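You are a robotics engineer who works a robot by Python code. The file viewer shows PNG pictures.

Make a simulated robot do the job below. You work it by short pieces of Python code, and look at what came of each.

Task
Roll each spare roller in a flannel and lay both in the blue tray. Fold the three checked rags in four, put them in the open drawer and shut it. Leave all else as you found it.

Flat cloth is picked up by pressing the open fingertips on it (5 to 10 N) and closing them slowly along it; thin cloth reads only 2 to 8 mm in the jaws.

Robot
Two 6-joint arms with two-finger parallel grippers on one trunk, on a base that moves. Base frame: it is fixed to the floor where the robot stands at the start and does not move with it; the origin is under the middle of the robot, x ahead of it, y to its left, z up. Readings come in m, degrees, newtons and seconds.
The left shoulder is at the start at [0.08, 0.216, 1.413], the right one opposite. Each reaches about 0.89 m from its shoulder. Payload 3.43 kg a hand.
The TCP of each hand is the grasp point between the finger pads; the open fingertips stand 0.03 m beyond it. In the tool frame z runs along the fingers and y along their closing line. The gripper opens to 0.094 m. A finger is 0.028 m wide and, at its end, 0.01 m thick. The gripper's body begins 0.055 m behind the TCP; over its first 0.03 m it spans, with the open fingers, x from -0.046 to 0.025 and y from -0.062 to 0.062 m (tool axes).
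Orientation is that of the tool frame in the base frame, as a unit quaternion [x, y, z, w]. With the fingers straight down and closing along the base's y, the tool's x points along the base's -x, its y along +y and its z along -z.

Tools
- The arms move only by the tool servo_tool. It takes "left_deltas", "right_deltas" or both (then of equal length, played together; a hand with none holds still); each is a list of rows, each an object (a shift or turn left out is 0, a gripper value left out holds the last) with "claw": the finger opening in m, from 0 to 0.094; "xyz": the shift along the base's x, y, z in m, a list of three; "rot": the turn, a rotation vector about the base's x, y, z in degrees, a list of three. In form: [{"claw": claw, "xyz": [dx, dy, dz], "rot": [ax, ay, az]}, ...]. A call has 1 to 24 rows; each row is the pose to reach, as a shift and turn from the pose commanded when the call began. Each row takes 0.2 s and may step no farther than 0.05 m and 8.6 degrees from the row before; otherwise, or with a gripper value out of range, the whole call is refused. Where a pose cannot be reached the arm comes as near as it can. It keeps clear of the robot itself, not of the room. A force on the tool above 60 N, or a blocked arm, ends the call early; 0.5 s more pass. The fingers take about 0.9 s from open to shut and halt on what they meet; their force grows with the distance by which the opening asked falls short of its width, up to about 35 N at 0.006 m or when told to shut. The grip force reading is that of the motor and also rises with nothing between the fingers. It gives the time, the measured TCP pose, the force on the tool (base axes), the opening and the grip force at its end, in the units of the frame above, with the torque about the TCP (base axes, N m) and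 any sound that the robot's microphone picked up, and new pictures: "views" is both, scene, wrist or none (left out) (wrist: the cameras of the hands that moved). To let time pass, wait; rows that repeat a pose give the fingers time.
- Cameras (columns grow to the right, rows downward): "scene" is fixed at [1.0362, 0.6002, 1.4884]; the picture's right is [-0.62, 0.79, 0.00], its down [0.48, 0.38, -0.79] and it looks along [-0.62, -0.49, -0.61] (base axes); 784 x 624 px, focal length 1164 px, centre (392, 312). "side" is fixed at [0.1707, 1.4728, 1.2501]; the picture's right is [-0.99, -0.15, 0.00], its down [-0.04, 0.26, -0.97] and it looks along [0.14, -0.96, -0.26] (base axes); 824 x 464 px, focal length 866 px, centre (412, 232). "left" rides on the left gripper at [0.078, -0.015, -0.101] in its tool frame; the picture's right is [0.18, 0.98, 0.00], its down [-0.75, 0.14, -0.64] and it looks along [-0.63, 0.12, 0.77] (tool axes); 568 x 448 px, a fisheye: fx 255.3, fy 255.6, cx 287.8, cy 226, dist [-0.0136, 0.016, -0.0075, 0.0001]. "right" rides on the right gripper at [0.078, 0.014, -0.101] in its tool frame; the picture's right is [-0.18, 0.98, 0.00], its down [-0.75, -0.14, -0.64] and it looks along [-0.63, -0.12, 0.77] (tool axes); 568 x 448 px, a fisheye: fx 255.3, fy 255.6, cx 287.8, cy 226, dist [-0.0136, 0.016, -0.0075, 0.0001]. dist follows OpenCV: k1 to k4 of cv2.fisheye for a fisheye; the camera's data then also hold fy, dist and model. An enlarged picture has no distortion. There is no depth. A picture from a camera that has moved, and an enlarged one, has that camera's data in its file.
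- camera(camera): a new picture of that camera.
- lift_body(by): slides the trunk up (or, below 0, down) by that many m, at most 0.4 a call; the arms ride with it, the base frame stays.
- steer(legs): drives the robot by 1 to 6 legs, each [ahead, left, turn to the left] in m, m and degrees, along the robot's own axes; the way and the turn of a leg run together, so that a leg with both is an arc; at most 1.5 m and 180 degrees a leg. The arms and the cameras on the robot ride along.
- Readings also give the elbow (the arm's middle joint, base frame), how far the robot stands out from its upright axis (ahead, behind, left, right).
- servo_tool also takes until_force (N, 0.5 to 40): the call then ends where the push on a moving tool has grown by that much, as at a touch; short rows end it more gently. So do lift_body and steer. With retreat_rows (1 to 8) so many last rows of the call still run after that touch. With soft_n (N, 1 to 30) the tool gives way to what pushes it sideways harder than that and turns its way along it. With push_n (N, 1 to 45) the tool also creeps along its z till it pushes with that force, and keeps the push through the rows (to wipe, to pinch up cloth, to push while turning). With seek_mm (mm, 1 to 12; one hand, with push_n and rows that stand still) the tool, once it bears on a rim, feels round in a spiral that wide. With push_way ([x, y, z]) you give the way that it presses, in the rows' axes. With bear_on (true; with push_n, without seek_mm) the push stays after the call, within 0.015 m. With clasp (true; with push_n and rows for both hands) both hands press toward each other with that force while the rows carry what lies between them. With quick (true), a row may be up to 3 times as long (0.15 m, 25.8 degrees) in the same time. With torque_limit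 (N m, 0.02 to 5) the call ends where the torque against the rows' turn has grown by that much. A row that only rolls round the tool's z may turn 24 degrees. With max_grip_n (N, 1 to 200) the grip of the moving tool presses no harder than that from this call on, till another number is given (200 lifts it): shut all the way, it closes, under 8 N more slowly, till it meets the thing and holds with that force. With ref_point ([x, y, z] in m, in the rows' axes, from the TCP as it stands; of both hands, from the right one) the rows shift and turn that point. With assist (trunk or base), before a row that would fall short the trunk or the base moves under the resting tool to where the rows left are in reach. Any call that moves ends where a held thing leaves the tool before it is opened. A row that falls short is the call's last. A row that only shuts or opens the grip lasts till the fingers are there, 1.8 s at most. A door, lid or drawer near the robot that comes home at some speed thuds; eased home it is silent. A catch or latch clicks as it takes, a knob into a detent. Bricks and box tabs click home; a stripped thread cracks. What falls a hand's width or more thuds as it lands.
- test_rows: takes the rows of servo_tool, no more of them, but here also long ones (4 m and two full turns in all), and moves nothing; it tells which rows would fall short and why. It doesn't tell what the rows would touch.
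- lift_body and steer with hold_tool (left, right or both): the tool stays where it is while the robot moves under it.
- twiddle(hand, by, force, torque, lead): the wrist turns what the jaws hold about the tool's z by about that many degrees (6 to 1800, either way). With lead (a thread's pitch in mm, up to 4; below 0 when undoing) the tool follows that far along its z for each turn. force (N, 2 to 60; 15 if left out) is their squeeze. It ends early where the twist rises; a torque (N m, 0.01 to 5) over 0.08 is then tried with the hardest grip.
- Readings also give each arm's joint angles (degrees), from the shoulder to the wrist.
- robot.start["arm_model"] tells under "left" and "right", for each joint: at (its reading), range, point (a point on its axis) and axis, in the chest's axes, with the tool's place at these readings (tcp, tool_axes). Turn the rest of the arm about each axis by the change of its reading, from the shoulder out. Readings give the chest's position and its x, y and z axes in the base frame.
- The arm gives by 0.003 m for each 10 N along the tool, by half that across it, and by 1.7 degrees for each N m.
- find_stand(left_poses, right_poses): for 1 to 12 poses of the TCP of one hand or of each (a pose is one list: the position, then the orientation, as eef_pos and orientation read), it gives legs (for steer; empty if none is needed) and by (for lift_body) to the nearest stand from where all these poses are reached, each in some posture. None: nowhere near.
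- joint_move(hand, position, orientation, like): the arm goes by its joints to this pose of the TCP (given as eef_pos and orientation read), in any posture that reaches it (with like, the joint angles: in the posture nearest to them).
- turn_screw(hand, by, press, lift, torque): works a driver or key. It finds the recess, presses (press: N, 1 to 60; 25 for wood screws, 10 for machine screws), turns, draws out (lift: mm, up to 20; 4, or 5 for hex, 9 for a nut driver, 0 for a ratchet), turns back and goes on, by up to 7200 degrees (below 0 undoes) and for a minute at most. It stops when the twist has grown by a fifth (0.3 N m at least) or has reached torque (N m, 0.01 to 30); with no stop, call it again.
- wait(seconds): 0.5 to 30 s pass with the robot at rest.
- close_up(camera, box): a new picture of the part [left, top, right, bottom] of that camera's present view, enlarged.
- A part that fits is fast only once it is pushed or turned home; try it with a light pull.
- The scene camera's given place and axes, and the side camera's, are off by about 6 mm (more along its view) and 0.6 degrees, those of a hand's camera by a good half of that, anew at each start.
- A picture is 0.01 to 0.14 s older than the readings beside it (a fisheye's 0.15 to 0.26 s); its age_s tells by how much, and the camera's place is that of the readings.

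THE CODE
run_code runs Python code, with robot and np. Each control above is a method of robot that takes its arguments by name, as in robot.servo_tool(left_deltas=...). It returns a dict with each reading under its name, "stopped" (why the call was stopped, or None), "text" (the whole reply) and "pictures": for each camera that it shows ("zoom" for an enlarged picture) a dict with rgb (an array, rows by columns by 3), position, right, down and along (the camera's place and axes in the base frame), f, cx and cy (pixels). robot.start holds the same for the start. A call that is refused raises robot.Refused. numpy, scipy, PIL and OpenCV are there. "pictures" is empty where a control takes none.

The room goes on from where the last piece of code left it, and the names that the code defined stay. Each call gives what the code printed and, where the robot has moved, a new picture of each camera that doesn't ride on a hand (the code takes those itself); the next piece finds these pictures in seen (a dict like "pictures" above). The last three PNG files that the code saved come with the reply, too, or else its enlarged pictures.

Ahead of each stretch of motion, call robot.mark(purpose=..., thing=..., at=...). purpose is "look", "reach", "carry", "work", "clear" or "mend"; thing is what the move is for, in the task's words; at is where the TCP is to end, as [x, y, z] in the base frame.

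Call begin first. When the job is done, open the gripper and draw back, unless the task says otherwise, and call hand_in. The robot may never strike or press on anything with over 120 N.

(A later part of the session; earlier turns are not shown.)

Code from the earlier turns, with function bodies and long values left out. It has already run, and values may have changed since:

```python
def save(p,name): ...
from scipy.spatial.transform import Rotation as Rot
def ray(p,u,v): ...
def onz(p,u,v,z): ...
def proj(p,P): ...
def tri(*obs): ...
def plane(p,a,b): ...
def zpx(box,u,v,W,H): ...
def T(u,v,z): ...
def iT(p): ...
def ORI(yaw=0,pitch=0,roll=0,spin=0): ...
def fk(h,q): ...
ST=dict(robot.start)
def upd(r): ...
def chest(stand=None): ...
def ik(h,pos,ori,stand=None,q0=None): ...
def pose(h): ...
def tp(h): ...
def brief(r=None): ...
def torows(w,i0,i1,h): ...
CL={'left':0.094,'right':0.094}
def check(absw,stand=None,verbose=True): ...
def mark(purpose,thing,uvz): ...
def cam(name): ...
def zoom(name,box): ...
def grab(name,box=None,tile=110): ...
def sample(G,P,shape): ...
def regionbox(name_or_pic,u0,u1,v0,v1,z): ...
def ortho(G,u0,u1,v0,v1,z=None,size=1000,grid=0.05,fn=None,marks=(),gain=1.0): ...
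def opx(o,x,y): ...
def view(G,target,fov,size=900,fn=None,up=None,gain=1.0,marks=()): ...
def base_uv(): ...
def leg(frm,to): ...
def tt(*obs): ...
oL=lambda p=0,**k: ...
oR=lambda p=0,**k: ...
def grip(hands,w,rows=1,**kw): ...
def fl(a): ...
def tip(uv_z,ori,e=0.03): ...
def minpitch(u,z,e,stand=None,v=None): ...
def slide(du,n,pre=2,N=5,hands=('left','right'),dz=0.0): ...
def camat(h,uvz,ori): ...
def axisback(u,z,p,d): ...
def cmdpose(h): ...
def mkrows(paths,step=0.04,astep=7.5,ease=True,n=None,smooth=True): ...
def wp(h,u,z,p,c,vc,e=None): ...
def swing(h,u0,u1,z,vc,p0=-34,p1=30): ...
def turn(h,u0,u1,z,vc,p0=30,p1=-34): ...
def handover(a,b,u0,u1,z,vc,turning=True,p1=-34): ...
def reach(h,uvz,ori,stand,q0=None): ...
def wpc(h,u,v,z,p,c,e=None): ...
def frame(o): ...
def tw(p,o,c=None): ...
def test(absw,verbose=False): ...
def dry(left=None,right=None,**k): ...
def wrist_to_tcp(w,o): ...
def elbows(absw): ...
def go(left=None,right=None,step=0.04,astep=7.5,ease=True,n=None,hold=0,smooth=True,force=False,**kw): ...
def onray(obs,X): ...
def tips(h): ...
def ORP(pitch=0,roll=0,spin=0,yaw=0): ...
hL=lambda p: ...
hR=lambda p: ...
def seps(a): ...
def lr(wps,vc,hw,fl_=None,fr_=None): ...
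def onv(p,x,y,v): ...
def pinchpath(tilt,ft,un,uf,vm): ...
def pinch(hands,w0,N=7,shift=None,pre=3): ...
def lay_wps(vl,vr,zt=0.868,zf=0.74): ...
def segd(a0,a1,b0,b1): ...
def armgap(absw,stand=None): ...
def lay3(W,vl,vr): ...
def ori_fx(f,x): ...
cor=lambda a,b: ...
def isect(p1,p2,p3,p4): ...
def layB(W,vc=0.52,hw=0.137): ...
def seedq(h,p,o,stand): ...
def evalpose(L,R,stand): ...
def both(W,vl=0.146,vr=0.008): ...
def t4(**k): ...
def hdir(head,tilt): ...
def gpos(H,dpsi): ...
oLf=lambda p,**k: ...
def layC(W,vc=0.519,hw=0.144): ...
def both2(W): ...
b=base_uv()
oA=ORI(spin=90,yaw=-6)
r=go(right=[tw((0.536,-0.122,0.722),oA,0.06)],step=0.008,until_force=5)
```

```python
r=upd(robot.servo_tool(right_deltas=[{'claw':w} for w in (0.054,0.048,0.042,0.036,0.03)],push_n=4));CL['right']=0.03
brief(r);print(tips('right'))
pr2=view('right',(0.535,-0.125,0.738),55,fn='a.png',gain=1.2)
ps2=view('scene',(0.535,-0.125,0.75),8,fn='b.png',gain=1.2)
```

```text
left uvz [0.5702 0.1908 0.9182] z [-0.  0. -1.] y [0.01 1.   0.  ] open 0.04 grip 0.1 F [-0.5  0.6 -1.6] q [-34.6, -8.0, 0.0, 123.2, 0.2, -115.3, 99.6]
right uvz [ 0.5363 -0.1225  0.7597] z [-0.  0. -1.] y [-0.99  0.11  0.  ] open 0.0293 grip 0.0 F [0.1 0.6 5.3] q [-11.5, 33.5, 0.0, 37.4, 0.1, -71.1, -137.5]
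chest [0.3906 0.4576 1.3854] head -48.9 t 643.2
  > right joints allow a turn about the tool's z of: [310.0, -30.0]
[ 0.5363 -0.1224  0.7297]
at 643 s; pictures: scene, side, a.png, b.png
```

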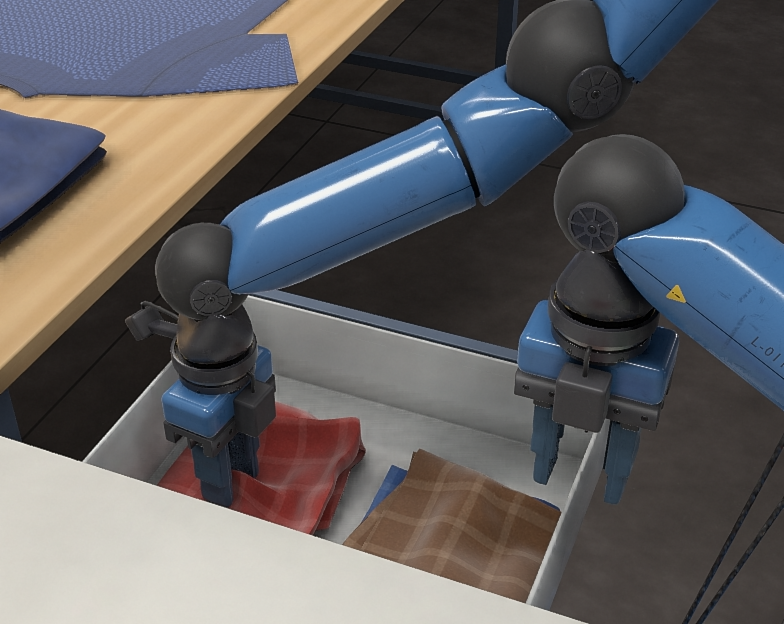

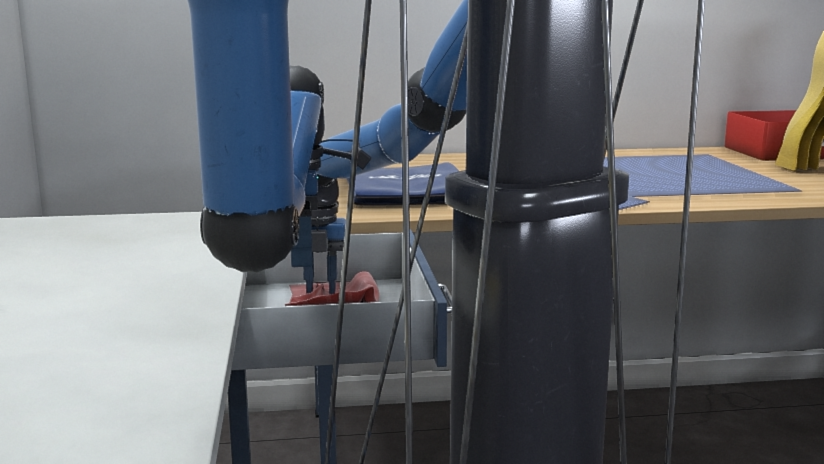

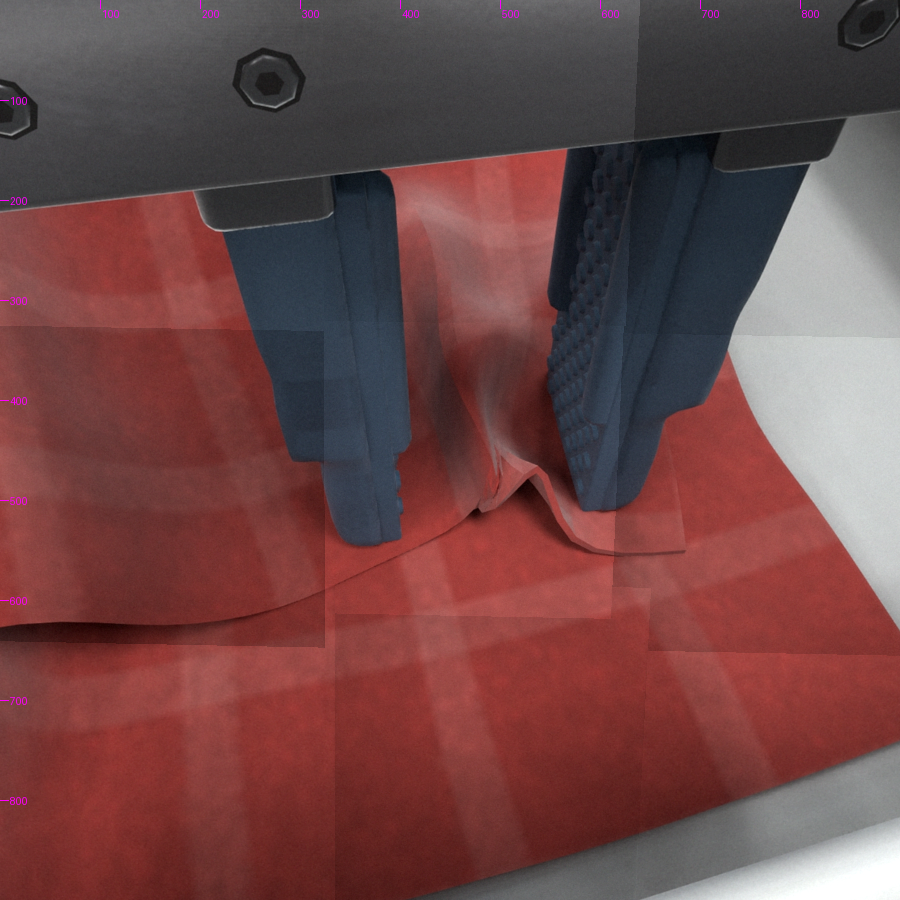

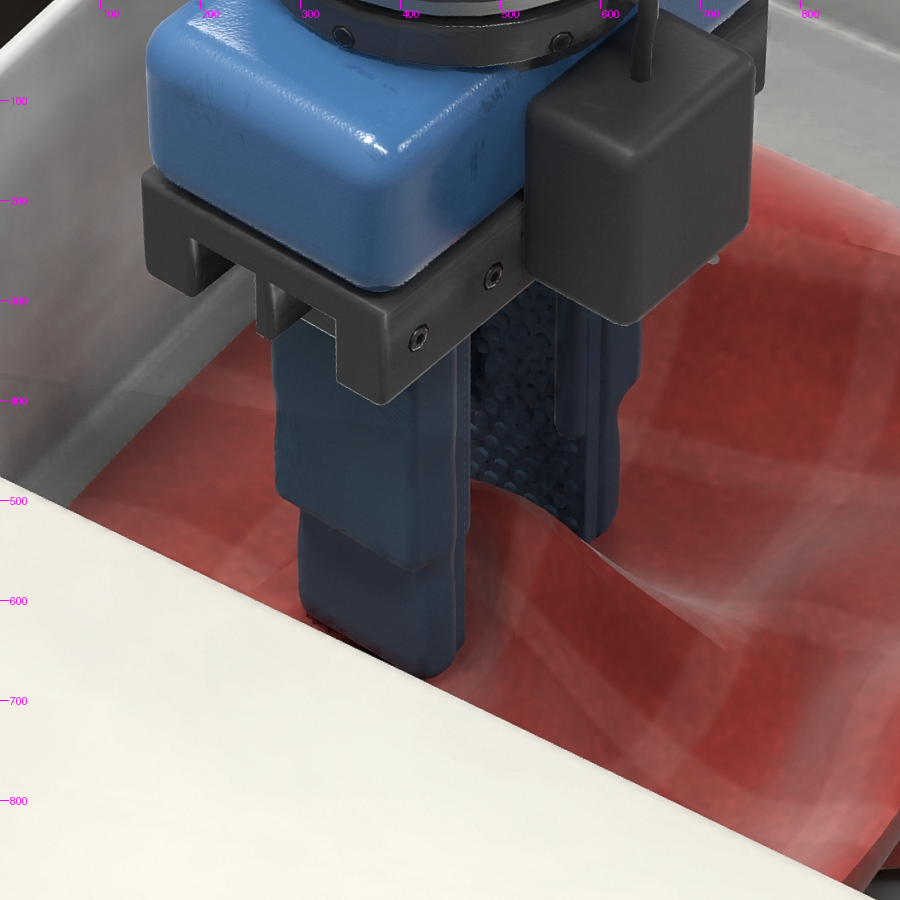

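```python
r=upd(robot.servo_tool(right_deltas=[{'claw':w} for w in (0.024,0.018,0.012,0.0)],push_n=3));CL['right']=0.0
brief(r)
r=go(right=[tw((0.533,-0.118,0.76),oA),tw((0.525,-0.105,0.81),oA)],step=0.025)
brief(r)
pr2=view('right',(0.525,-0.105,0.78),75,fn='a.png',gain=1.2)
ps2=view('scene',(0.525,-0.105,0.78),12,fn='b.png',gain=1.2)
```

```text
left uvz [0.57   0.1908 0.9182] z [-0.  0. -1.] y [0.01 1.   0.  ] open 0.04 grip 0.0 F [-0.6  0.5 -1.5] q [-34.6, -8.0, 0.0, 123.2, 0.2, -115.3, 99.6]
right uvz [ 0.5359 -0.1222  0.7597] z [-0.  0. -1.] y [-0.99  0.11  0.  ] open 0.0038 grip 14.8 F [0.7 0.3 3.5] q [-11.6, 33.2, 0.0, 37.9, -0.2, -71.2, -137.4]
chest [0.3904 0.4576 1.3854] head -48.9 t 650.5
  > right joints allow a turn about the tool's z of: [310.0, -30.0]
left uvz [0.5701 0.1903 0.9181] z [-0.  0. -1.] y [0.01 1.   0.  ] open 0.04 grip 0.0 F [-0.7  1.  -1.2] q [-34.6, -8.0, 0.0, 123.2, 0.2, -115.3, 99.6]
right uvz [ 0.5241 -0.1048  0.8394] z [ 0.  0. -1.] y [-0.99  0.1  -0.  ] open 0.0038 grip 14.2 F [ 0.4 -0.6 -1.1] q [-11.6, 23.3, 0.0, 69.4, 0.3, -92.6, -137.5]
chest [0.3907 0.4568 1.3853] head -48.9 t 652.1
  > right joints allow a turn about the tool's z of: [310.0, -30.0]
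at 652 s; pictures: scene, side, a.png, b.png
```

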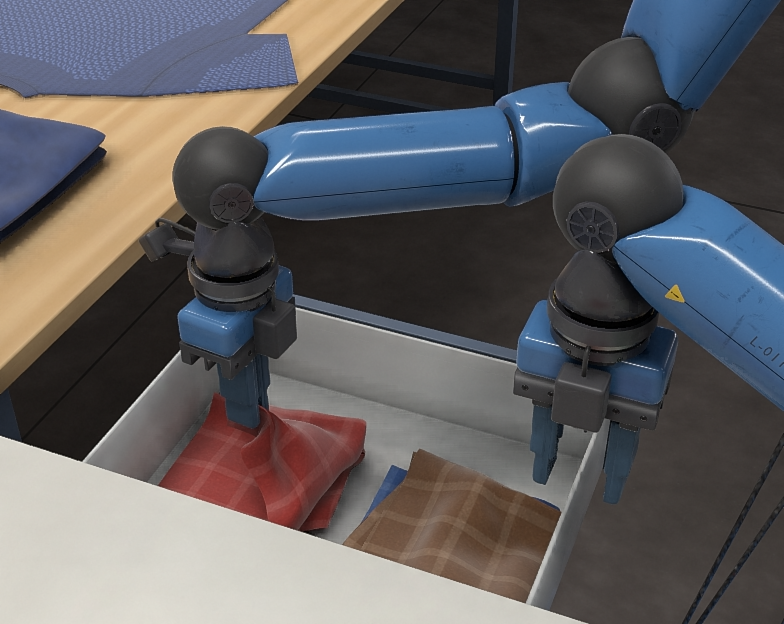

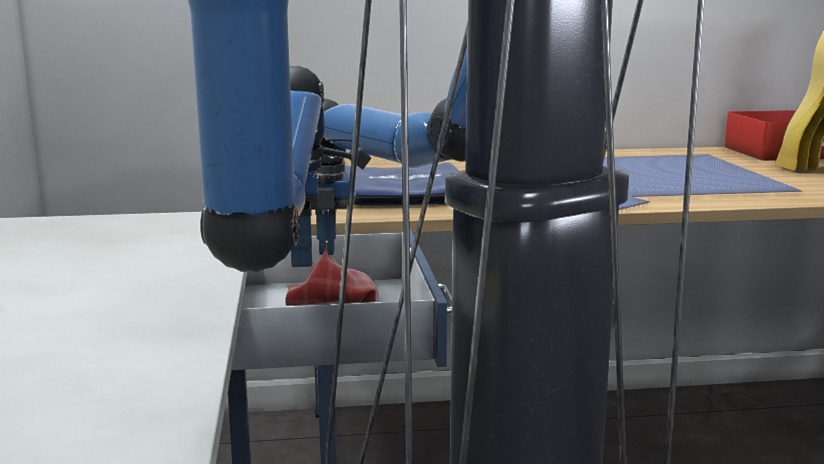

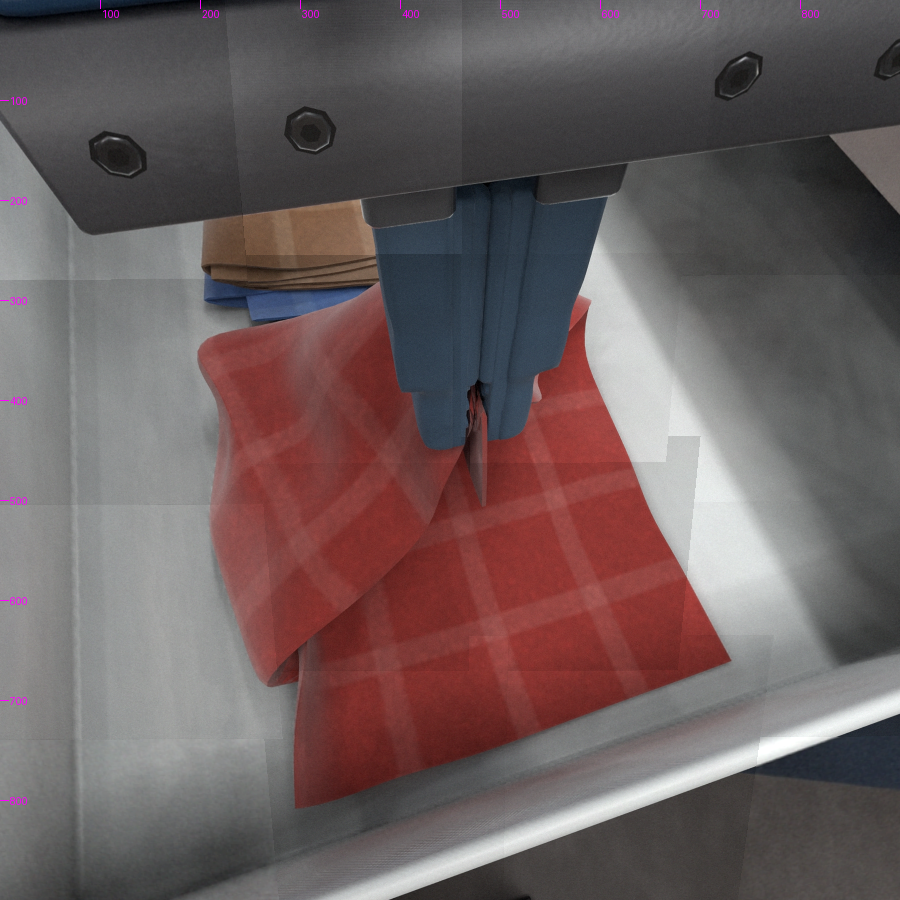

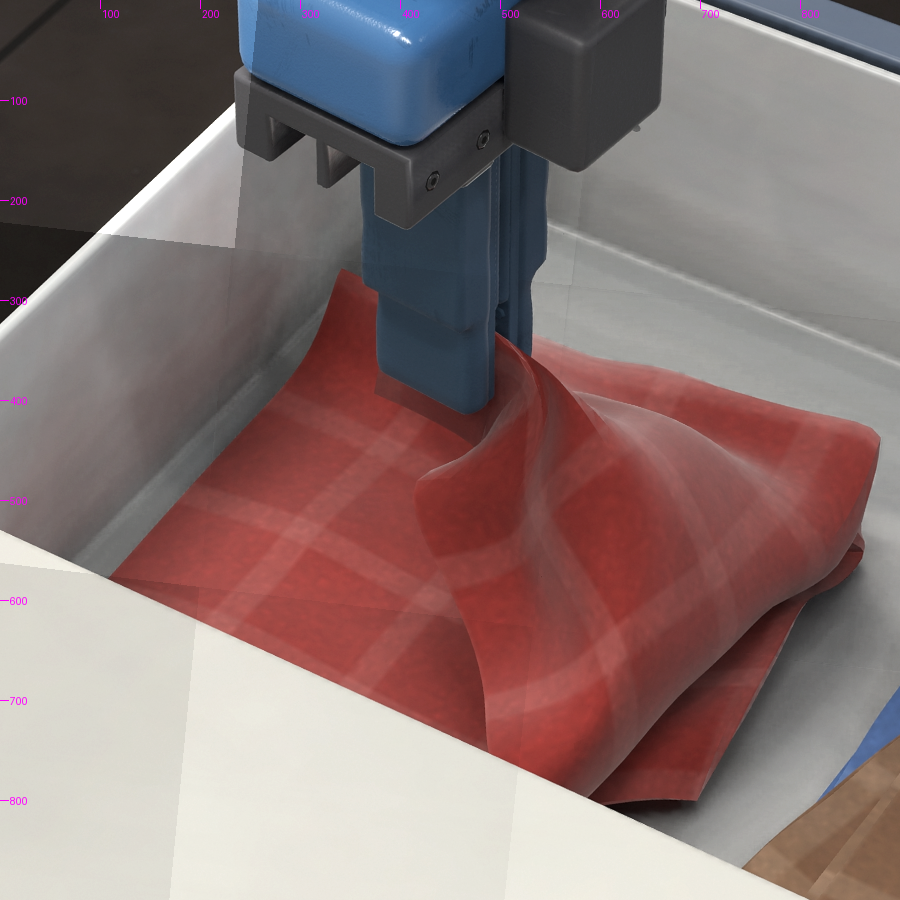

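```python
WS=(0.385,0.452,0.0)
def w2d(p,o,c=None,frm=WS,to=None):
    """pose given at stand frm -> same robot-relative pose at the present stand"""
    to=base_uv() if to is None else to
    a=np.radians(to[2]-frm[2]);R2=np.array([[np.cos(a),-np.sin(a)],[np.sin(a),np.cos(a)]])
    q=R2@(np.array(p[:2])-np.array(frm[:2]))+np.array(to[:2])
    return tw((q[0],q[1],p[2]),Rot.from_euler('z',a)*o,c)
upd(robot.lift_body(by=0.115));brief()
oH=ORI(yaw=35,pitch=61,spin=90);oV=ori_fx(hdir(-60,82),(0,0,1))
Rw=[tw((0.51,-0.115,1.03),ORI(yaw=-10,pitch=15,spin=90)),tw((0.49,-0.11,1.19),ORI(yaw=-20,pitch=42,spin=90)),w2d((0.88,0.24,1.315),oH)]
Lw=[tw((0.59,0.18,1.0),ori_fx(hdir(-140,25),hdir(-150,115)),0.05),tw((0.60,0.15,0.99),ori_fx(hdir(-130,55),(0,0,1)),0.06),w2d((0.79,0.50,0.985),oV,0.06)]
A=mkrows(dict(left=Lw,right=Rw),0.035,7.5)
print(test(A)['text']);check(A);elbows(A);print(armgap(A))
for h in A:
    q=ST[h+'_joint angles'];zz=[]
    for p,o,c in A[h]:
        q,e=ik(h,T(*p),o,None,q);f=fk(h,q);zz.append((round(f[2][3][2],2),round(f[2][5][2],2)))
    print(h,zz)
```

```text
left uvz [0.5701 0.1903 1.0323] z [-0.  0. -1.] y [0.01 1.   0.  ] open 0.04 grip 0.1 F [ 0.6  0.3 -1.3] q [-34.7, -8.0, 0.0, 123.2, 0.2, -115.3, 99.6]
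right uvz [ 0.5242 -0.1054  0.9539] z [ 0.  0. -1.] y [-0.99  0.1  -0.  ] open 0.0038 grip 14.6 F [ 2.   0.5 -2.4] q [-11.5, 23.4, 0.0, 69.2, 0.3, -92.6, -137.5]
chest [0.3906 0.4568 1.4999] head -48.9 t 654.1
every row is in reach
left rows 16 maxerr 0.6 bad [] qmin [ -34.6  -23.8    0.    92.2    0.2 -115.    74.9] qmax [ 10.   -8.1   0.  127.1  88.  -68.2 114.3] maxdq 8.1
right rows 16 maxerr 0.0 bad [] qmin [ -11.6   11.6    0.    69.1    0.2 -105.7 -138.2] qmax [  24.8   23.4    0.   144.9   51.8  -92.5 -111. ] maxdq 6.3
left elbow radius [0.234, 0.235, 0.236, 0.237, 0.236, 0.235, 0.234, 0.23, 0.224, 0.218, 0.212, 0.207, 0.203, 0.2, 0.199, 0.2, 0.202]
right elbow radius [0.311, 0.311, 0.309, 0.307, 0.306, 0.306, 0.306, 0.304, 0.303, 0.304, 0.306, 0.307, 0.308, 0.31, 0.312, 0.315, 0.317]
[0.214, 0.225, 0.246, 0.266, 0.285, 0.303, 0.318, 0.323, 0.329, 0.341, 0.355, 0.37, 0.388, 0.398, 0.41, 0.422, 0.428]
left [(np.float64(-0.36), np.float64(-0.26)), (np.float64(-0.36), np.float64(-0.26)), (np.float64(-0.36), np.float64(-0.26)), (np.float64(-0.36), np.float64(-0.27)), (np.float64(-0.36), np.float64(-0.27)), (np.float64(-0.36), np.float64(-0.28)), (np.float64(-0.36), np.float64(-0.29)), (np.float64(-0.35), np.float64(-0.3)), (np.float64(-0.35), np.float64(-0.31)), (np.float64(-0.35), np.float64(-0.33)), (np.float64(-0.35), np.float64(-0.35)), (np.float64(-0.35), np.float64(-0.38)), (np.float64(-0.35), np.float64(-0.4)), (np.float64(-0.35), np.float64(-0.42)), (np.float64(-0.35), np.float64(-0.44)), (np.float64(-0.35), np.float64(-0.47)), (np.float64(-0.35), np.float64(-0.48))]
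right [(np.float64(-0.32), np.float64(-0.34)), (np.float64(-0.32), np.float64(-0.33)), (np.float64(-0.32), np.float64(-0.32)), (np.float64(-0.33), np.float64(-0.3)), (np.float64(-0.33), np.float64(-0.29)), (np.float64(-0.33), np.float64(-0.27)), (np.float64(-0.33), np.float64(-0.24)), (np.float64(-0.34), np.float64(-0.22)), (np.float64(-0.34), np.float64(-0.2)), (np.float64(-0.34), np.float64(-0.17)), (np.float64(-0.34), np.float64(-0.15)), (np.float64(-0.34), np.float64(-0.13)), (np.float64(-0.34), np.float64(-0.12)), (np.float64(-0.34), np.float64(-0.1)), (np.float64(-0.35), np.float64(-0.09)), (np.float64(-0.35), np.float64(-0.08)), (np.float64(-0.35), np.float64(-0.07))]
at 654 s; pictures: scene, side
```

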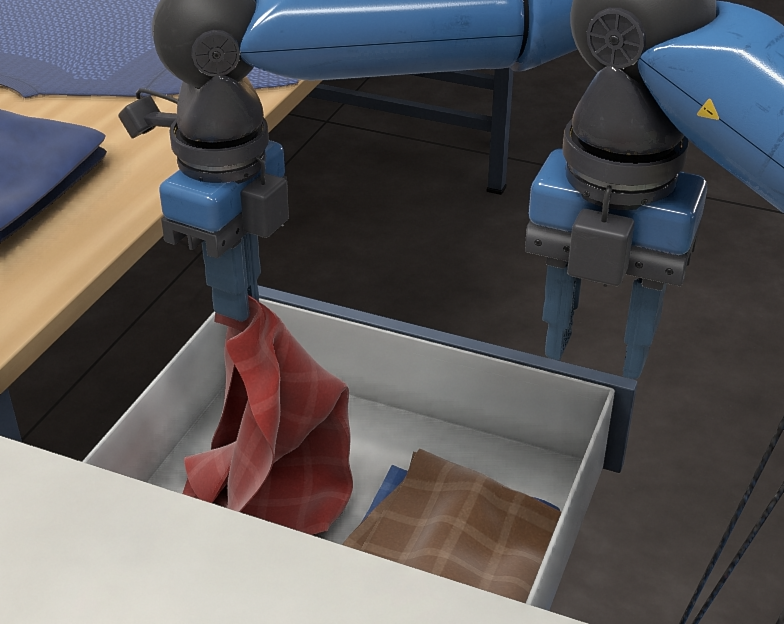

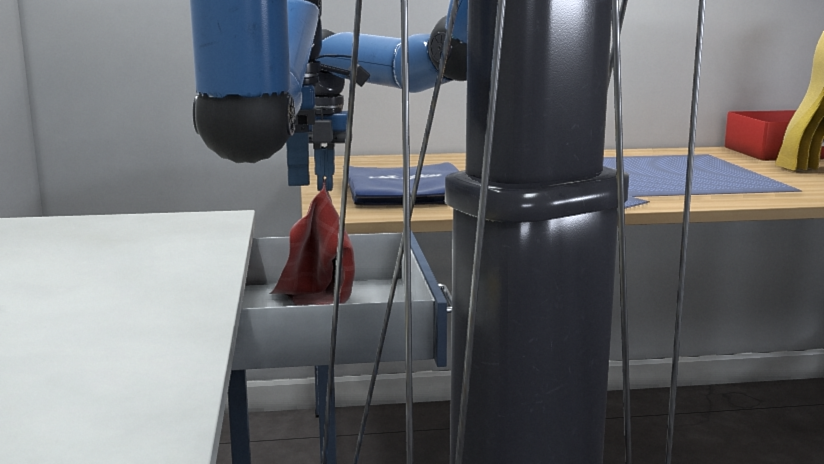

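```python
mark('mend','red checked rag',iT(T(*w2d((0.88,0.24,1.315),oH)[0])))
r=go(left=Lw,right=Rw,step=0.035)
brief(r)
pl=view('left',tuple(tips('right')-[0,0,0.22]),100,fn='a.png',gain=1.2)
pS=view('side',tuple(tips('right')-[0,0,0.22]),22,fn='b.png',gain=1.2)
```

```text
left uvz [0.6218 0.1363 0.9902] z [-0.57 -0.81 -0.14] y [-0.82  0.57  0.  ] open 0.06 grip 0.0 F [ 0.1 -0.7 -2.2] q [9.5, -19.3, 0.0, 92.7, 87.8, -67.9, 75.4]
right uvz [ 0.3838 -0.0653  1.3296] z [ 0.76 -0.44 -0.49] y [-0.42  0.25 -0.87] open 0.0038 grip 14.0 F [ 2.4 -1.7 -1. ] q [24.8, 11.5, 0.0, 145.1, 51.7, -105.6, -110.6]
chest [0.3905 0.457  1.4999] head -48.9 t 658.1
  > left joints allow a turn about the tool's z of: [240.0, -90.0]
  > right joints allow a turn about the tool's z of: [280.0, -60.0]
at 664 s; pictures: scene, side, a.png, b.png
```

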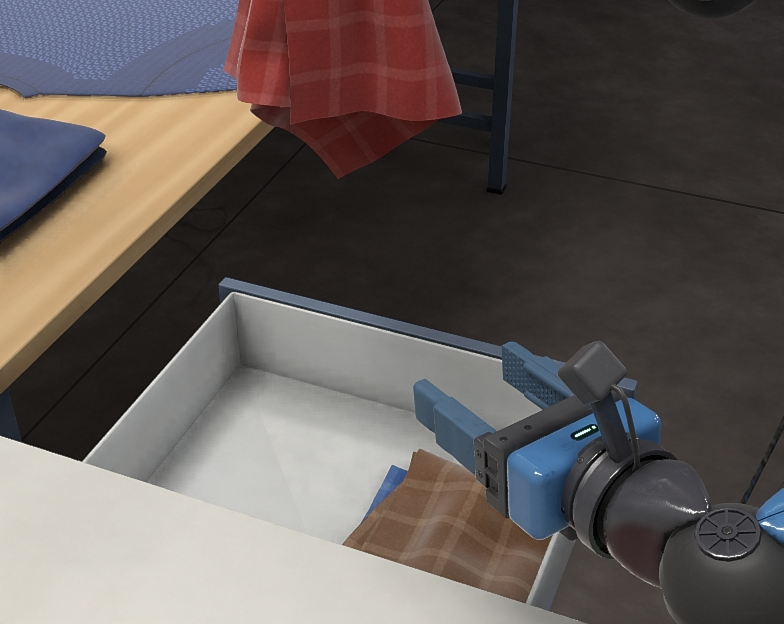

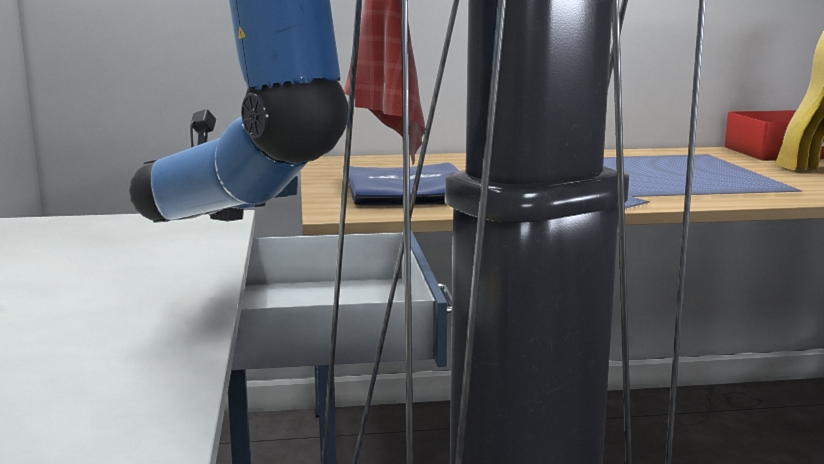

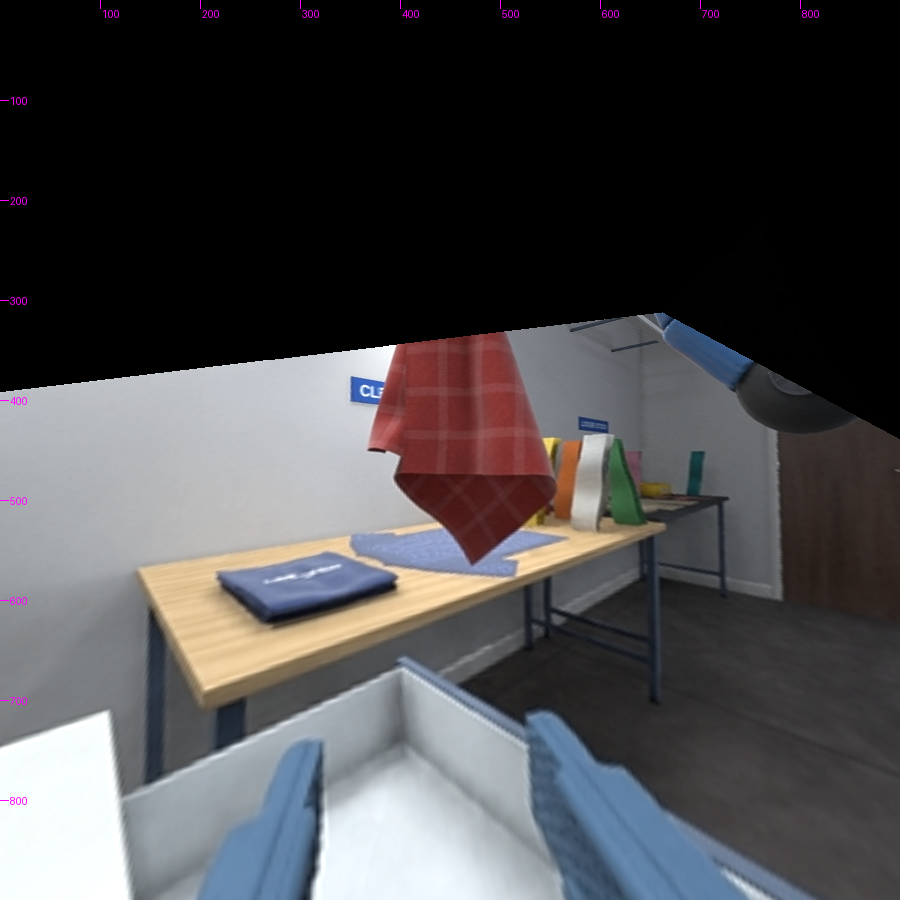

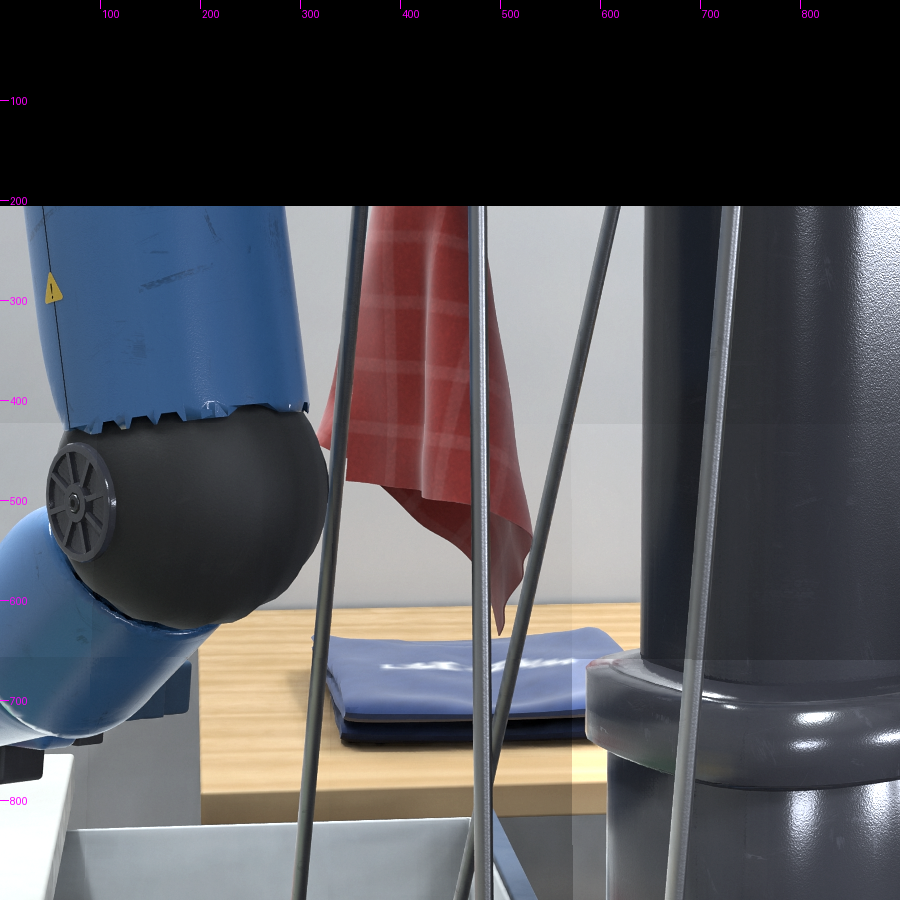

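```python
c0=(0.41,-0.08,1.02)
ps=view('scene',c0,15,fn='a.png',gain=1.3)
pl=view('left',c0,34,fn='b.png',gain=1.3)
pr=view('right',(0.41,-0.08,1.15),75,fn='c.png',gain=1.3)
```

```text
at 664 s; pictures: a.png, b.png, c.png
```

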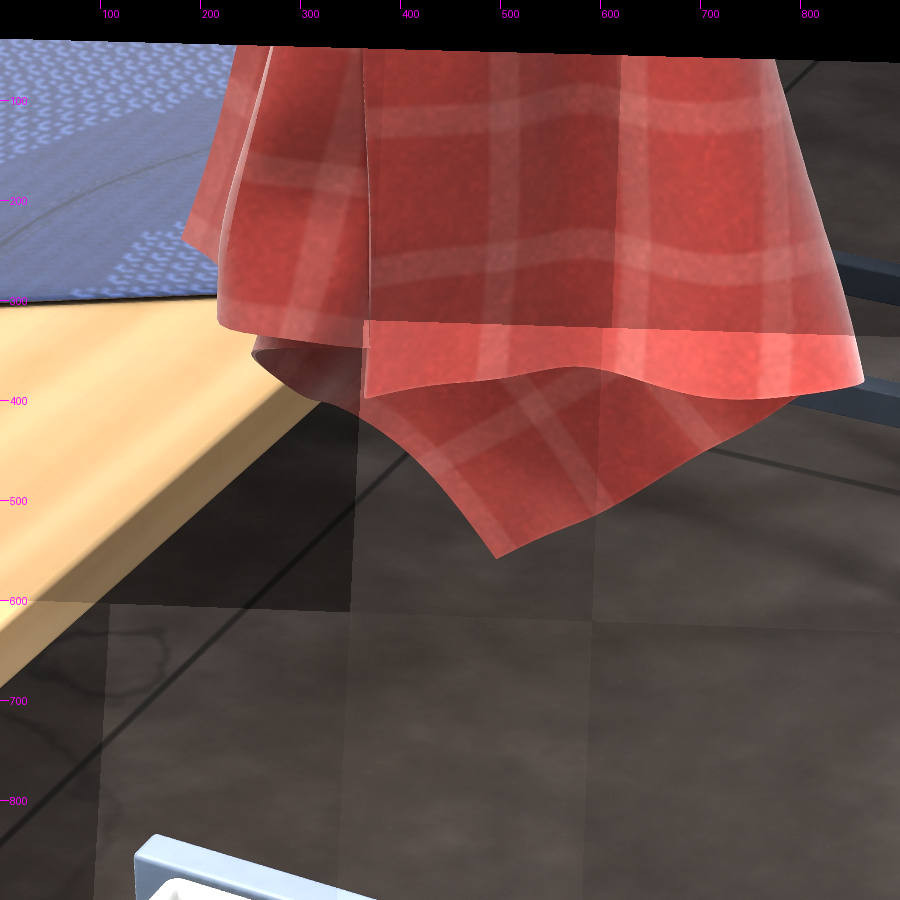

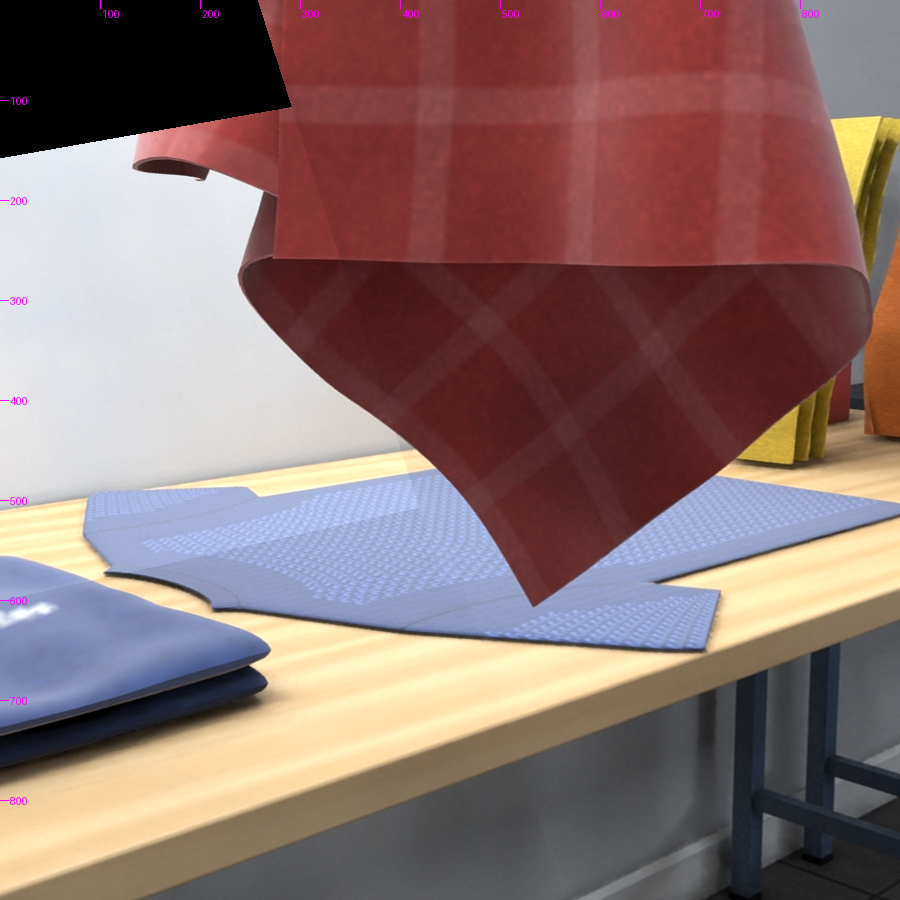

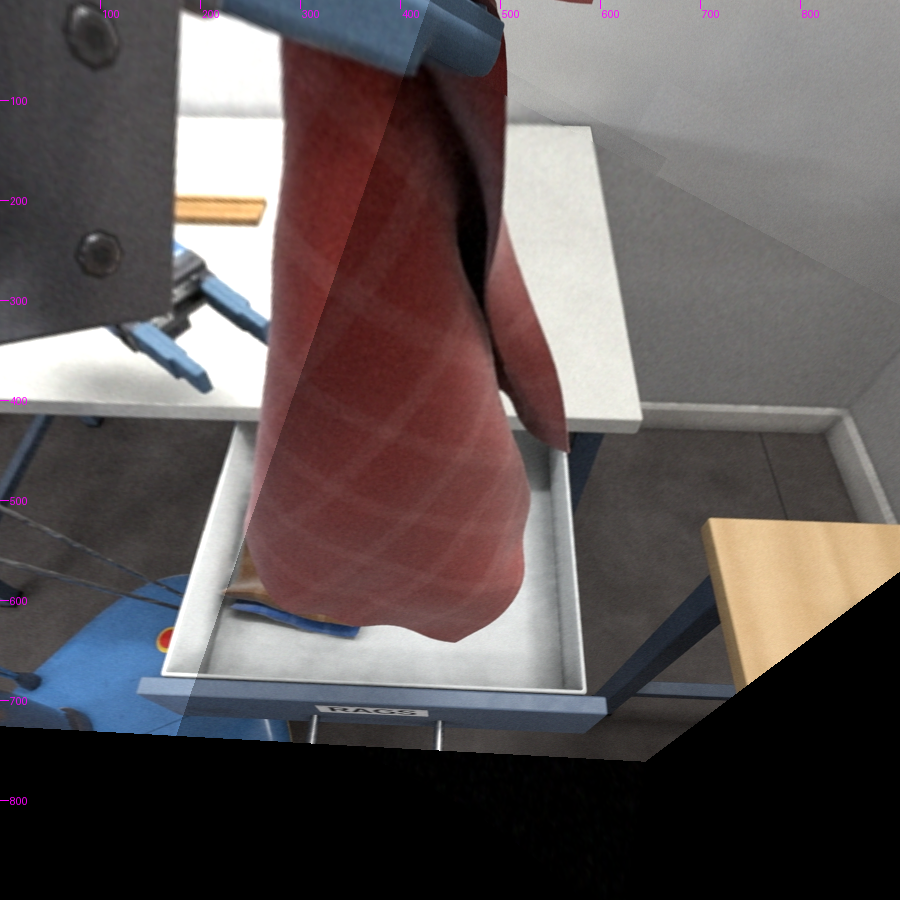

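```python
for nm,a,b in [('front corner',(365,398),(274,258)),('front hem s1',(493,378),(427,262)),('front hem s2',(630,378),(581,264)),('front hem s3',(773,398),(737,265)),('front side r1',(371,275),(283,103)),('tail',(496,558),(535,605)),('tail hem R',(602,512),(630,530)),('tail hem L',(440,468),(470,500)),('other corner',(183,238),(200,180)),('other bend',(218,320),(133,165))]:
    print(nm,tt((ps,*a),(pl,*b)))
print(tips('right'))
pr=view('right',tuple(tips('right')),60,fn='c.png',gain=1.3)
```

```text
front corner (array([ 0.4765, -0.0709,  1.072 ]), array([0.0013, 0.0013]))
front hem s1 (array([ 0.4512, -0.0465,  1.0713]), array([0.0011, 0.0011]))
front hem s2 (array([ 0.435 , -0.0144,  1.0711]), array([0.0014, 0.0014]))
front hem s3 (array([0.4303, 0.0237, 1.0717]), array([0.0014, 0.0014]))
front side r1 (array([ 0.4744, -0.0695,  1.1067]), array([0.0015, 0.0015]))
tail (array([ 0.3793, -0.0784,  0.9702]), array([0.002, 0.002]))
tail hem R (array([ 0.3836, -0.042 ,  0.998 ]), array([0.0031, 0.0031]))
tail hem L (array([ 0.3905, -0.0924,  1.0016]), array([0.0005, 0.0005]))
other corner (array([ 0.4488, -0.1397,  1.0913]), array([0.0015, 0.0015]))
other bend (array([ 0.4913, -0.1052,  1.0936]), array([0.0011, 0.0011]))
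[ 0.4065 -0.0785  1.315 ]
at 664 s; pictures: c.png
```

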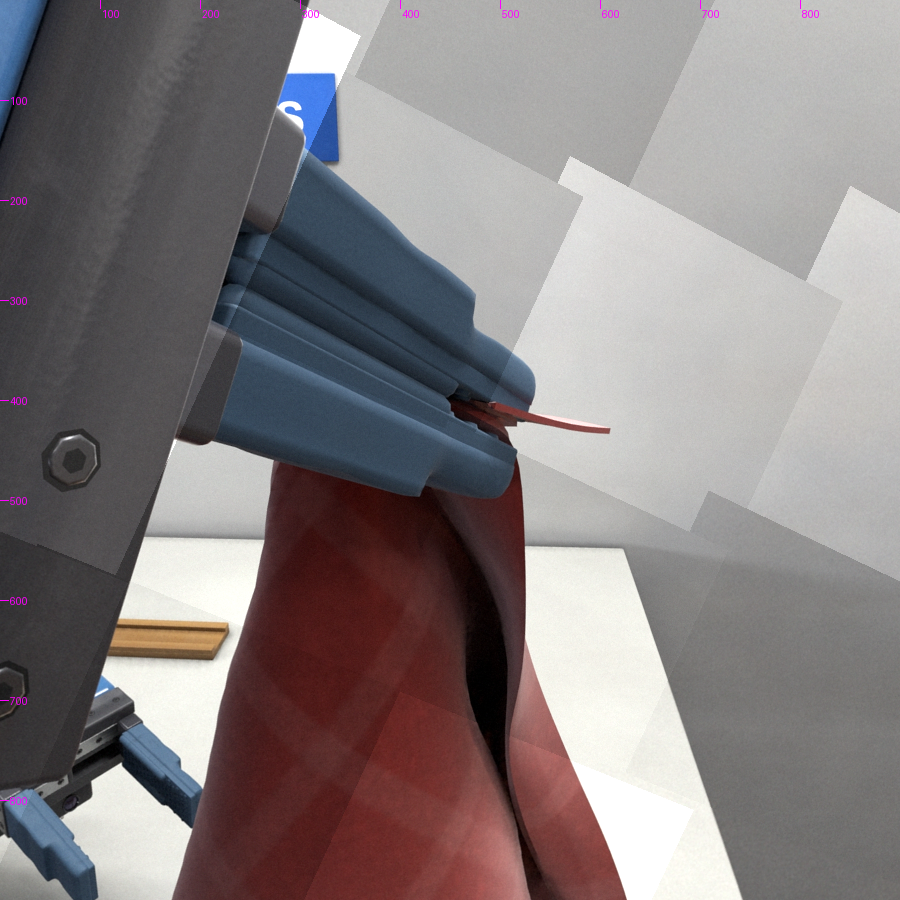

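```python
b=base_uv();S=(b[0],b[1],1.5,b[2])
H0=tips('right');C0=np.array([0.4765,-0.0709,1.072])
def rot2(x,a):
    a=np.radians(a);return np.array([x[0]*np.cos(a)-x[1]*np.sin(a),x[0]*np.sin(a)+x[1]*np.cos(a),x[2]])
for Hw in ((0.84,0.34,1.295),(0.84,0.30,1.30),(0.80,0.28,1.30),(0.87,0.30,1.30)):
  for yaw in (85,95,105):
    R_=w2d(Hw,ORI(yaw=yaw,pitch=63,spin=90));H=R_[0]+0.03*frame(R_[1])[0]
    C=H+rot2(C0-H0,yaw-35);hd=-44+yaw-35+180
    oG=ori_fx(hdir(hd,80),(0,0,1));g=C+0.02*hdir(hd,90)+[0,0,0.018]
    qr,er=ik('right',T(*R_[0]),R_[1],None,ST['right_joint angles']);ql,el=ik('left',T(*tip(g,oG)),oG,None,ST['left_joint angles']);ql2,el2=ik('left',T(*tip(g-0.07*hdir(hd,80),oG)),oG,None,ql)
    print(Hw,yaw,H.round(3),C.round(3),hd,'R',er,qr.round(),'L',el,ql.round(),el2,ql2.round())
```

```text
(0.84, 0.34, 1.295) 85 [ 0.48  -0.001  1.295] [0.52  0.058 1.052] 186 R 9.5 [  17.   17.    0.  125.   81. -115. -132.] L 0.0 [ -9.   9.   0.  81.  80. -99.  88.] 0.0 [  -0.   12.    0.   80.   80. -109.   88.]
(0.84, 0.34, 1.295) 95 [ 0.48  -0.001  1.295] [0.509 0.064 1.052] 196 R 26.4 [  16.   18.    0.  120.   86. -115. -138.] L 0.0 [-10.   2.   0.  90.  80. -89.  92.] 0.0 [   0.    2.    0.   92.   80. -100.   92.]
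(0.84, 0.34, 1.295) 105 [ 0.48  -0.001  1.295] [0.497 0.068 1.052] 206 R 44.9 [  14.   20.    0.  115.   89. -115. -142.] L 0.0 [-13.  -5.   0.  97.  79. -77.  95.] 0.0 [ -0.  -7.   0. 101.  80. -89.  94.]
(0.84, 0.3, 1.3) 85 [ 0.444 -0.018  1.3  ] [0.483 0.041 1.057] 186 R 21.0 [  23.   17.    0.  124.   85. -115. -134.] L 0.0 [-15.  10.   0.  80.  80. -94.  90.] 0.0 [  -6.   12.    0.   80.   80. -104.   90.]
(0.84, 0.3, 1.3) 95 [ 0.444 -0.018  1.3  ] [0.473 0.047 1.057] 196 R 38.6 [  22.   19.    0.  119.   89. -115. -139.] L 0.0 [-16.   3.   0.  89.  80. -83.  94.] 0.0 [ -6.   2.   0.  92.  80. -94.  94.]
(0.84, 0.3, 1.3) 105 [ 0.444 -0.018  1.3  ] [0.461 0.051 1.057] 206 R 57.5 [  20.   20.    0.  115.   93. -115. -143.] L 0.0 [-20.  -4.   0.  97.  78. -70.  97.] 0.0 [ -8.  -6.   0. 102.  79. -82.  97.]
(0.8, 0.28, 1.3) 85 [0.409 0.01  1.3  ] [0.448 0.069 1.057] 186 R 33.0 [  29.   12.    0.  130.   90. -115. -134.] L 0.0 [-19.   5.   0.  87.  80. -90.  92.] 0.0 [  -9.    6.    0.   88.   80. -100.   92.]
(0.8, 0.28, 1.3) 95 [0.409 0.01  1.3  ] [0.438 0.075 1.057] 196 R 50.2 [  27.   14.    0.  126.   94. -115. -137.] L 0.0 [-21.  -2.   0.  95.  79. -78.  95.] 0.0 [-10.  -3.   0.  99.  80. -90.  95.]
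(0.8, 0.28, 1.3) 105 [0.409 0.01  1.3  ] [0.426 0.079 1.057] 206 R 68.5 [  25.   15.    0.  121.   97. -115. -140.] L 0.0 [-26.  -8.   0. 101.  77. -64.  98.] 0.0 [-13. -12.   0. 107.  79. -77.  97.]
(0.87, 0.3, 1.3) 85 [ 0.457 -0.045  1.3  ] [0.496 0.014 1.057] 186 R 16.9 [  21.   21.    0.  118.   83. -115. -136.] L 0.0 [-14.  15.   0.  73.  80. -95.  88.] 0.0 [  -5.   17.    0.   73.   80. -104.   88.]
(0.87, 0.3, 1.3) 95 [ 0.457 -0.045  1.3  ] [0.485 0.02  1.057] 196 R 34.9 [  20.   23.    0.  113.   87. -115. -141.] L 0.0 [-15.   8.   0.  84.  80. -84.  92.] 0.0 [ -5.   7.   0.  86.  80. -94.  93.]
(0.87, 0.3, 1.3) 105 [ 0.457 -0.045  1.3  ] [0.474 0.023 1.057] 206 R 54.5 [  19.   24.    0.  109.   90. -115. -146.] L 0.0 [-18.   1.   0.  92.  79. -72.  96.] 0.0 [ -7.  -2.   0.  97.  79. -83.  96.]
at 664 s; pictures: none, as the robot has not moved
```

```python
for Hw in ((0.84,0.38,1.295),(0.84,0.42,1.295),(0.84,0.38,1.25),(0.88,0.42,1.28),(0.80,0.42,1.28)):
 for pit in (63,78):
  for yaw in (90,):
    R_=w2d(Hw,ORI(yaw=yaw,pitch=pit,spin=90));H=R_[0]+0.03*frame(R_[1])[0]
    C=H+rot2(C0-H0,yaw-35);hd=-44+yaw-35+180
    oG=ori_fx(hdir(hd,80),(0,0,1));g=C+0.02*hdir(hd,90)+[0,0,0.018]
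    qr,er=ik('right',T(*R_[0]),R_[1],None,ST['right_joint angles']);ql,el=ik('left',T(*tip(g,oG)),oG,None,ST['left_joint angles']);ql2,el2=ik('left',T(*tip(g-0.07*hdir(hd,80),oG)),oG,None,ql)
    print(Hw,pit,yaw,H.round(3),C.round(3),hd,'R',er,qr.round(),round(np.hypot(*fk('right',qr)[2][3][:2]),3),'L',el,ql.round(),el2,ql2.round())
```

```text
(0.84, 0.38, 1.295) 63 90 [0.517 0.016 1.295] [0.551 0.078 1.052] 191 R 6.3 [  10.   19.    0.  124.   80. -115. -133.] 0.333 L 0.0 [  -4.    4.    0.   87.   80. -100.   89.] 0.0 [   6.    7.    0.   85.   80. -110.   89.]
(0.84, 0.38, 1.295) 78 90 [0.517 0.016 1.295] [0.551 0.078 1.052] 191 R 0.0 [  13.   14.    0.  118.   90. -108. -139.] 0.315 L 0.0 [  -4.    4.    0.   87.   80. -100.   89.] 0.0 [   6.    7.    0.   85.   80. -110.   89.]
(0.84, 0.42, 1.295) 63 90 [0.553 0.033 1.295] [0.587 0.095 1.052] 191 R 0.0 [   4.   19.    0.  124.   76. -114. -131.] 0.325 L 0.0 [   2.    4.    0.   87.   80. -106.   88.] 1.9 [  12.    8.    0.   84.   80. -115.   88.]
(0.84, 0.42, 1.295) 78 90 [0.553 0.033 1.295] [0.587 0.095 1.052] 191 R 0.0 [   7.   13.    0.  120.   86. -103. -138.] 0.303 L 0.0 [   2.    4.    0.   87.   80. -106.   88.] 1.9 [  12.    8.    0.   84.   80. -115.   88.]
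(0.84, 0.38, 1.25) 63 90 [0.517 0.016 1.25 ] [0.551 0.078 1.007] 191 R 1.2 [  10.   14.    0.  120.   76. -115. -141.] 0.313 L 0.0 [ -4.   6.   0.  77.  79. -99.  81.] 0.0 [   6.    8.    0.   76.   77. -108.   80.]
(0.84, 0.38, 1.25) 78 90 [0.517 0.016 1.25 ] [0.551 0.078 1.007] 191 R 0.0 [  13.   10.    0.  114.   87. -107. -147.] 0.297 L 0.0 [ -4.   6.   0.  77.  79. -99.  81.] 0.0 [   6.    8.    0.   76.   77. -108.   80.]
(0.88, 0.42, 1.28) 63 90 [ 0.57  -0.003  1.28 ] [0.604 0.058 1.037] 191 R 0.0 [   3.   22.    0.  115.   73. -112. -137.] 0.337 L 0.0 [   2.   11.    0.   75.   79. -105.   84.] 0.0 [  11.   15.    0.   72.   78. -114.   82.]
(0.88, 0.42, 1.28) 78 90 [ 0.57  -0.003  1.28 ] [0.604 0.058 1.037] 191 R 0.0 [   6.   17.    0.  111.   84. -102. -144.] 0.32 L 0.0 [   2.   11.    0.   75.   79. -105.   84.] 0.0 [  11.   15.    0.   72.   78. -114.   82.]
(0.8, 0.42, 1.28) 63 90 [0.536 0.069 1.28 ] [0.57  0.131 1.037] 191 R 0.0 [   4.   12.    0.  131.   76. -114. -131.] 0.296 L 0.0 [   3.   -2.    0.   91.   79. -106.   86.] 5.2 [  13.    1.    0.   90.   79. -115.   86.]
(0.8, 0.42, 1.28) 78 90 [0.536 0.069 1.28 ] [0.57  0.131 1.037] 191 R 0.0 [   8.    6.    0.  126.   86. -104. -139.] 0.274 L 0.0 [   3.   -2.    0.   91.   79. -106.   86.] 5.2 [  13.    1.    0.   90.   79. -115.   86.]
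at 664 s; pictures: none, as the robot has not moved
```

```python
Rw=[w2d((0.84,0.38,1.295),ORI(yaw=87,pitch=73,spin=90))]
oG=ori_fx(hdir(-168,84),(0,0,1))
Lw=[tw((0.655,0.108,1.07),oG,0.04)]
A=mkrows(dict(left=Lw,right=Rw),0.02,5)
print(test(A)['text']);check(A);elbows(A);print(armgap(A))
mark('mend','red checked rag',(0.55,0.078,1.07))
r=go(left=Lw,right=Rw,step=0.02,astep=5)
brief(r)
c0=(0.54,0.06,1.04)
ps=view('scene',c0,17,fn='a.png',gain=1.3)
pl=view('left',c0,60,fn='b.png',gain=1.3)
pS=view('side',c0,11,fn='c.png',gain=1.3)
```

```text
left hand would fall short: row 12 (row 12: joint 5 at its end (1 is at the shoulder); short by 0.005 m and 2.0 degrees; the last pose is in reach with the trunk moved by -0.25 m; with assist the robot looks for a place from which the rows are in reach)
left rows 12 maxerr 7.1 bad [np.int64(12)] qmin [   9.5  -19.3    0.    78.2   81.6 -115.    75.3] qmax [ 15.8   8.8   0.   92.6  87.8 -67.9  83.6] maxdq 5.7
right rows 12 maxerr 0.0 bad [] qmin [  12.5   11.     0.   122.4   51.6 -108.7 -135.6] qmax [  24.8   14.3    0.   145.    84.8 -104.9 -110.6] maxdq 3.9
left elbow radius [0.202, 0.201, 0.203, 0.207, 0.213, 0.222, 0.231, 0.242, 0.254, 0.266, 0.279, 0.291, 0.293]
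right elbow radius [0.317, 0.316, 0.314, 0.313, 0.312, 0.312, 0.312, 0.312, 0.312, 0.313, 0.314, 0.315, 0.316]
[0.428, 0.429, 0.432, 0.428, 0.416, 0.402, 0.39, 0.377, 0.365, 0.352, 0.339, 0.327, 0.319]
left rows 12 maxerr 7.1 bad [np.int64(12)] qmin [   9.5  -19.3    0.    78.2   81.6 -115.    75.3] qmax [ 15.8   8.8   0.   92.6  87.8 -67.9  83.6] maxdq 5.7
right rows 12 maxerr 0.0 bad [] qmin [  12.5   11.     0.   122.4   51.6 -108.7 -135.6] qmax [  24.8   14.3    0.   145.    84.8 -104.9 -110.6] maxdq 3.9
left elbow radius [0.202, 0.201, 0.203, 0.207, 0.213, 0.222, 0.231, 0.242, 0.254, 0.266, 0.279, 0.291, 0.293]
right elbow radius [0.317, 0.316, 0.314, 0.313, 0.312, 0.312, 0.312, 0.312, 0.312, 0.313, 0.314, 0.315, 0.316]
Traceback (most recent call last):
  File "code247", line 8, in <module>
    r=go(left=Lw,right=Rw,step=0.02,astep=5)
  File "code64", line 8, in go
    check(absw);elbows(absw);raise RuntimeError(t['text'])
                             ^^^^^^^^^^^^^^^^^^^^^^^^^^^^^
RuntimeError: left hand would fall short: row 12 (row 12: joint 5 at its end (1 is at the shoulder); short by 0.005 m and 2.0 degrees; the last pose is in reach with the trunk moved by -0.25 m; with assist the robot looks for a place from which the rows are in reach)
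at 664 s; pictures: scene, side
```

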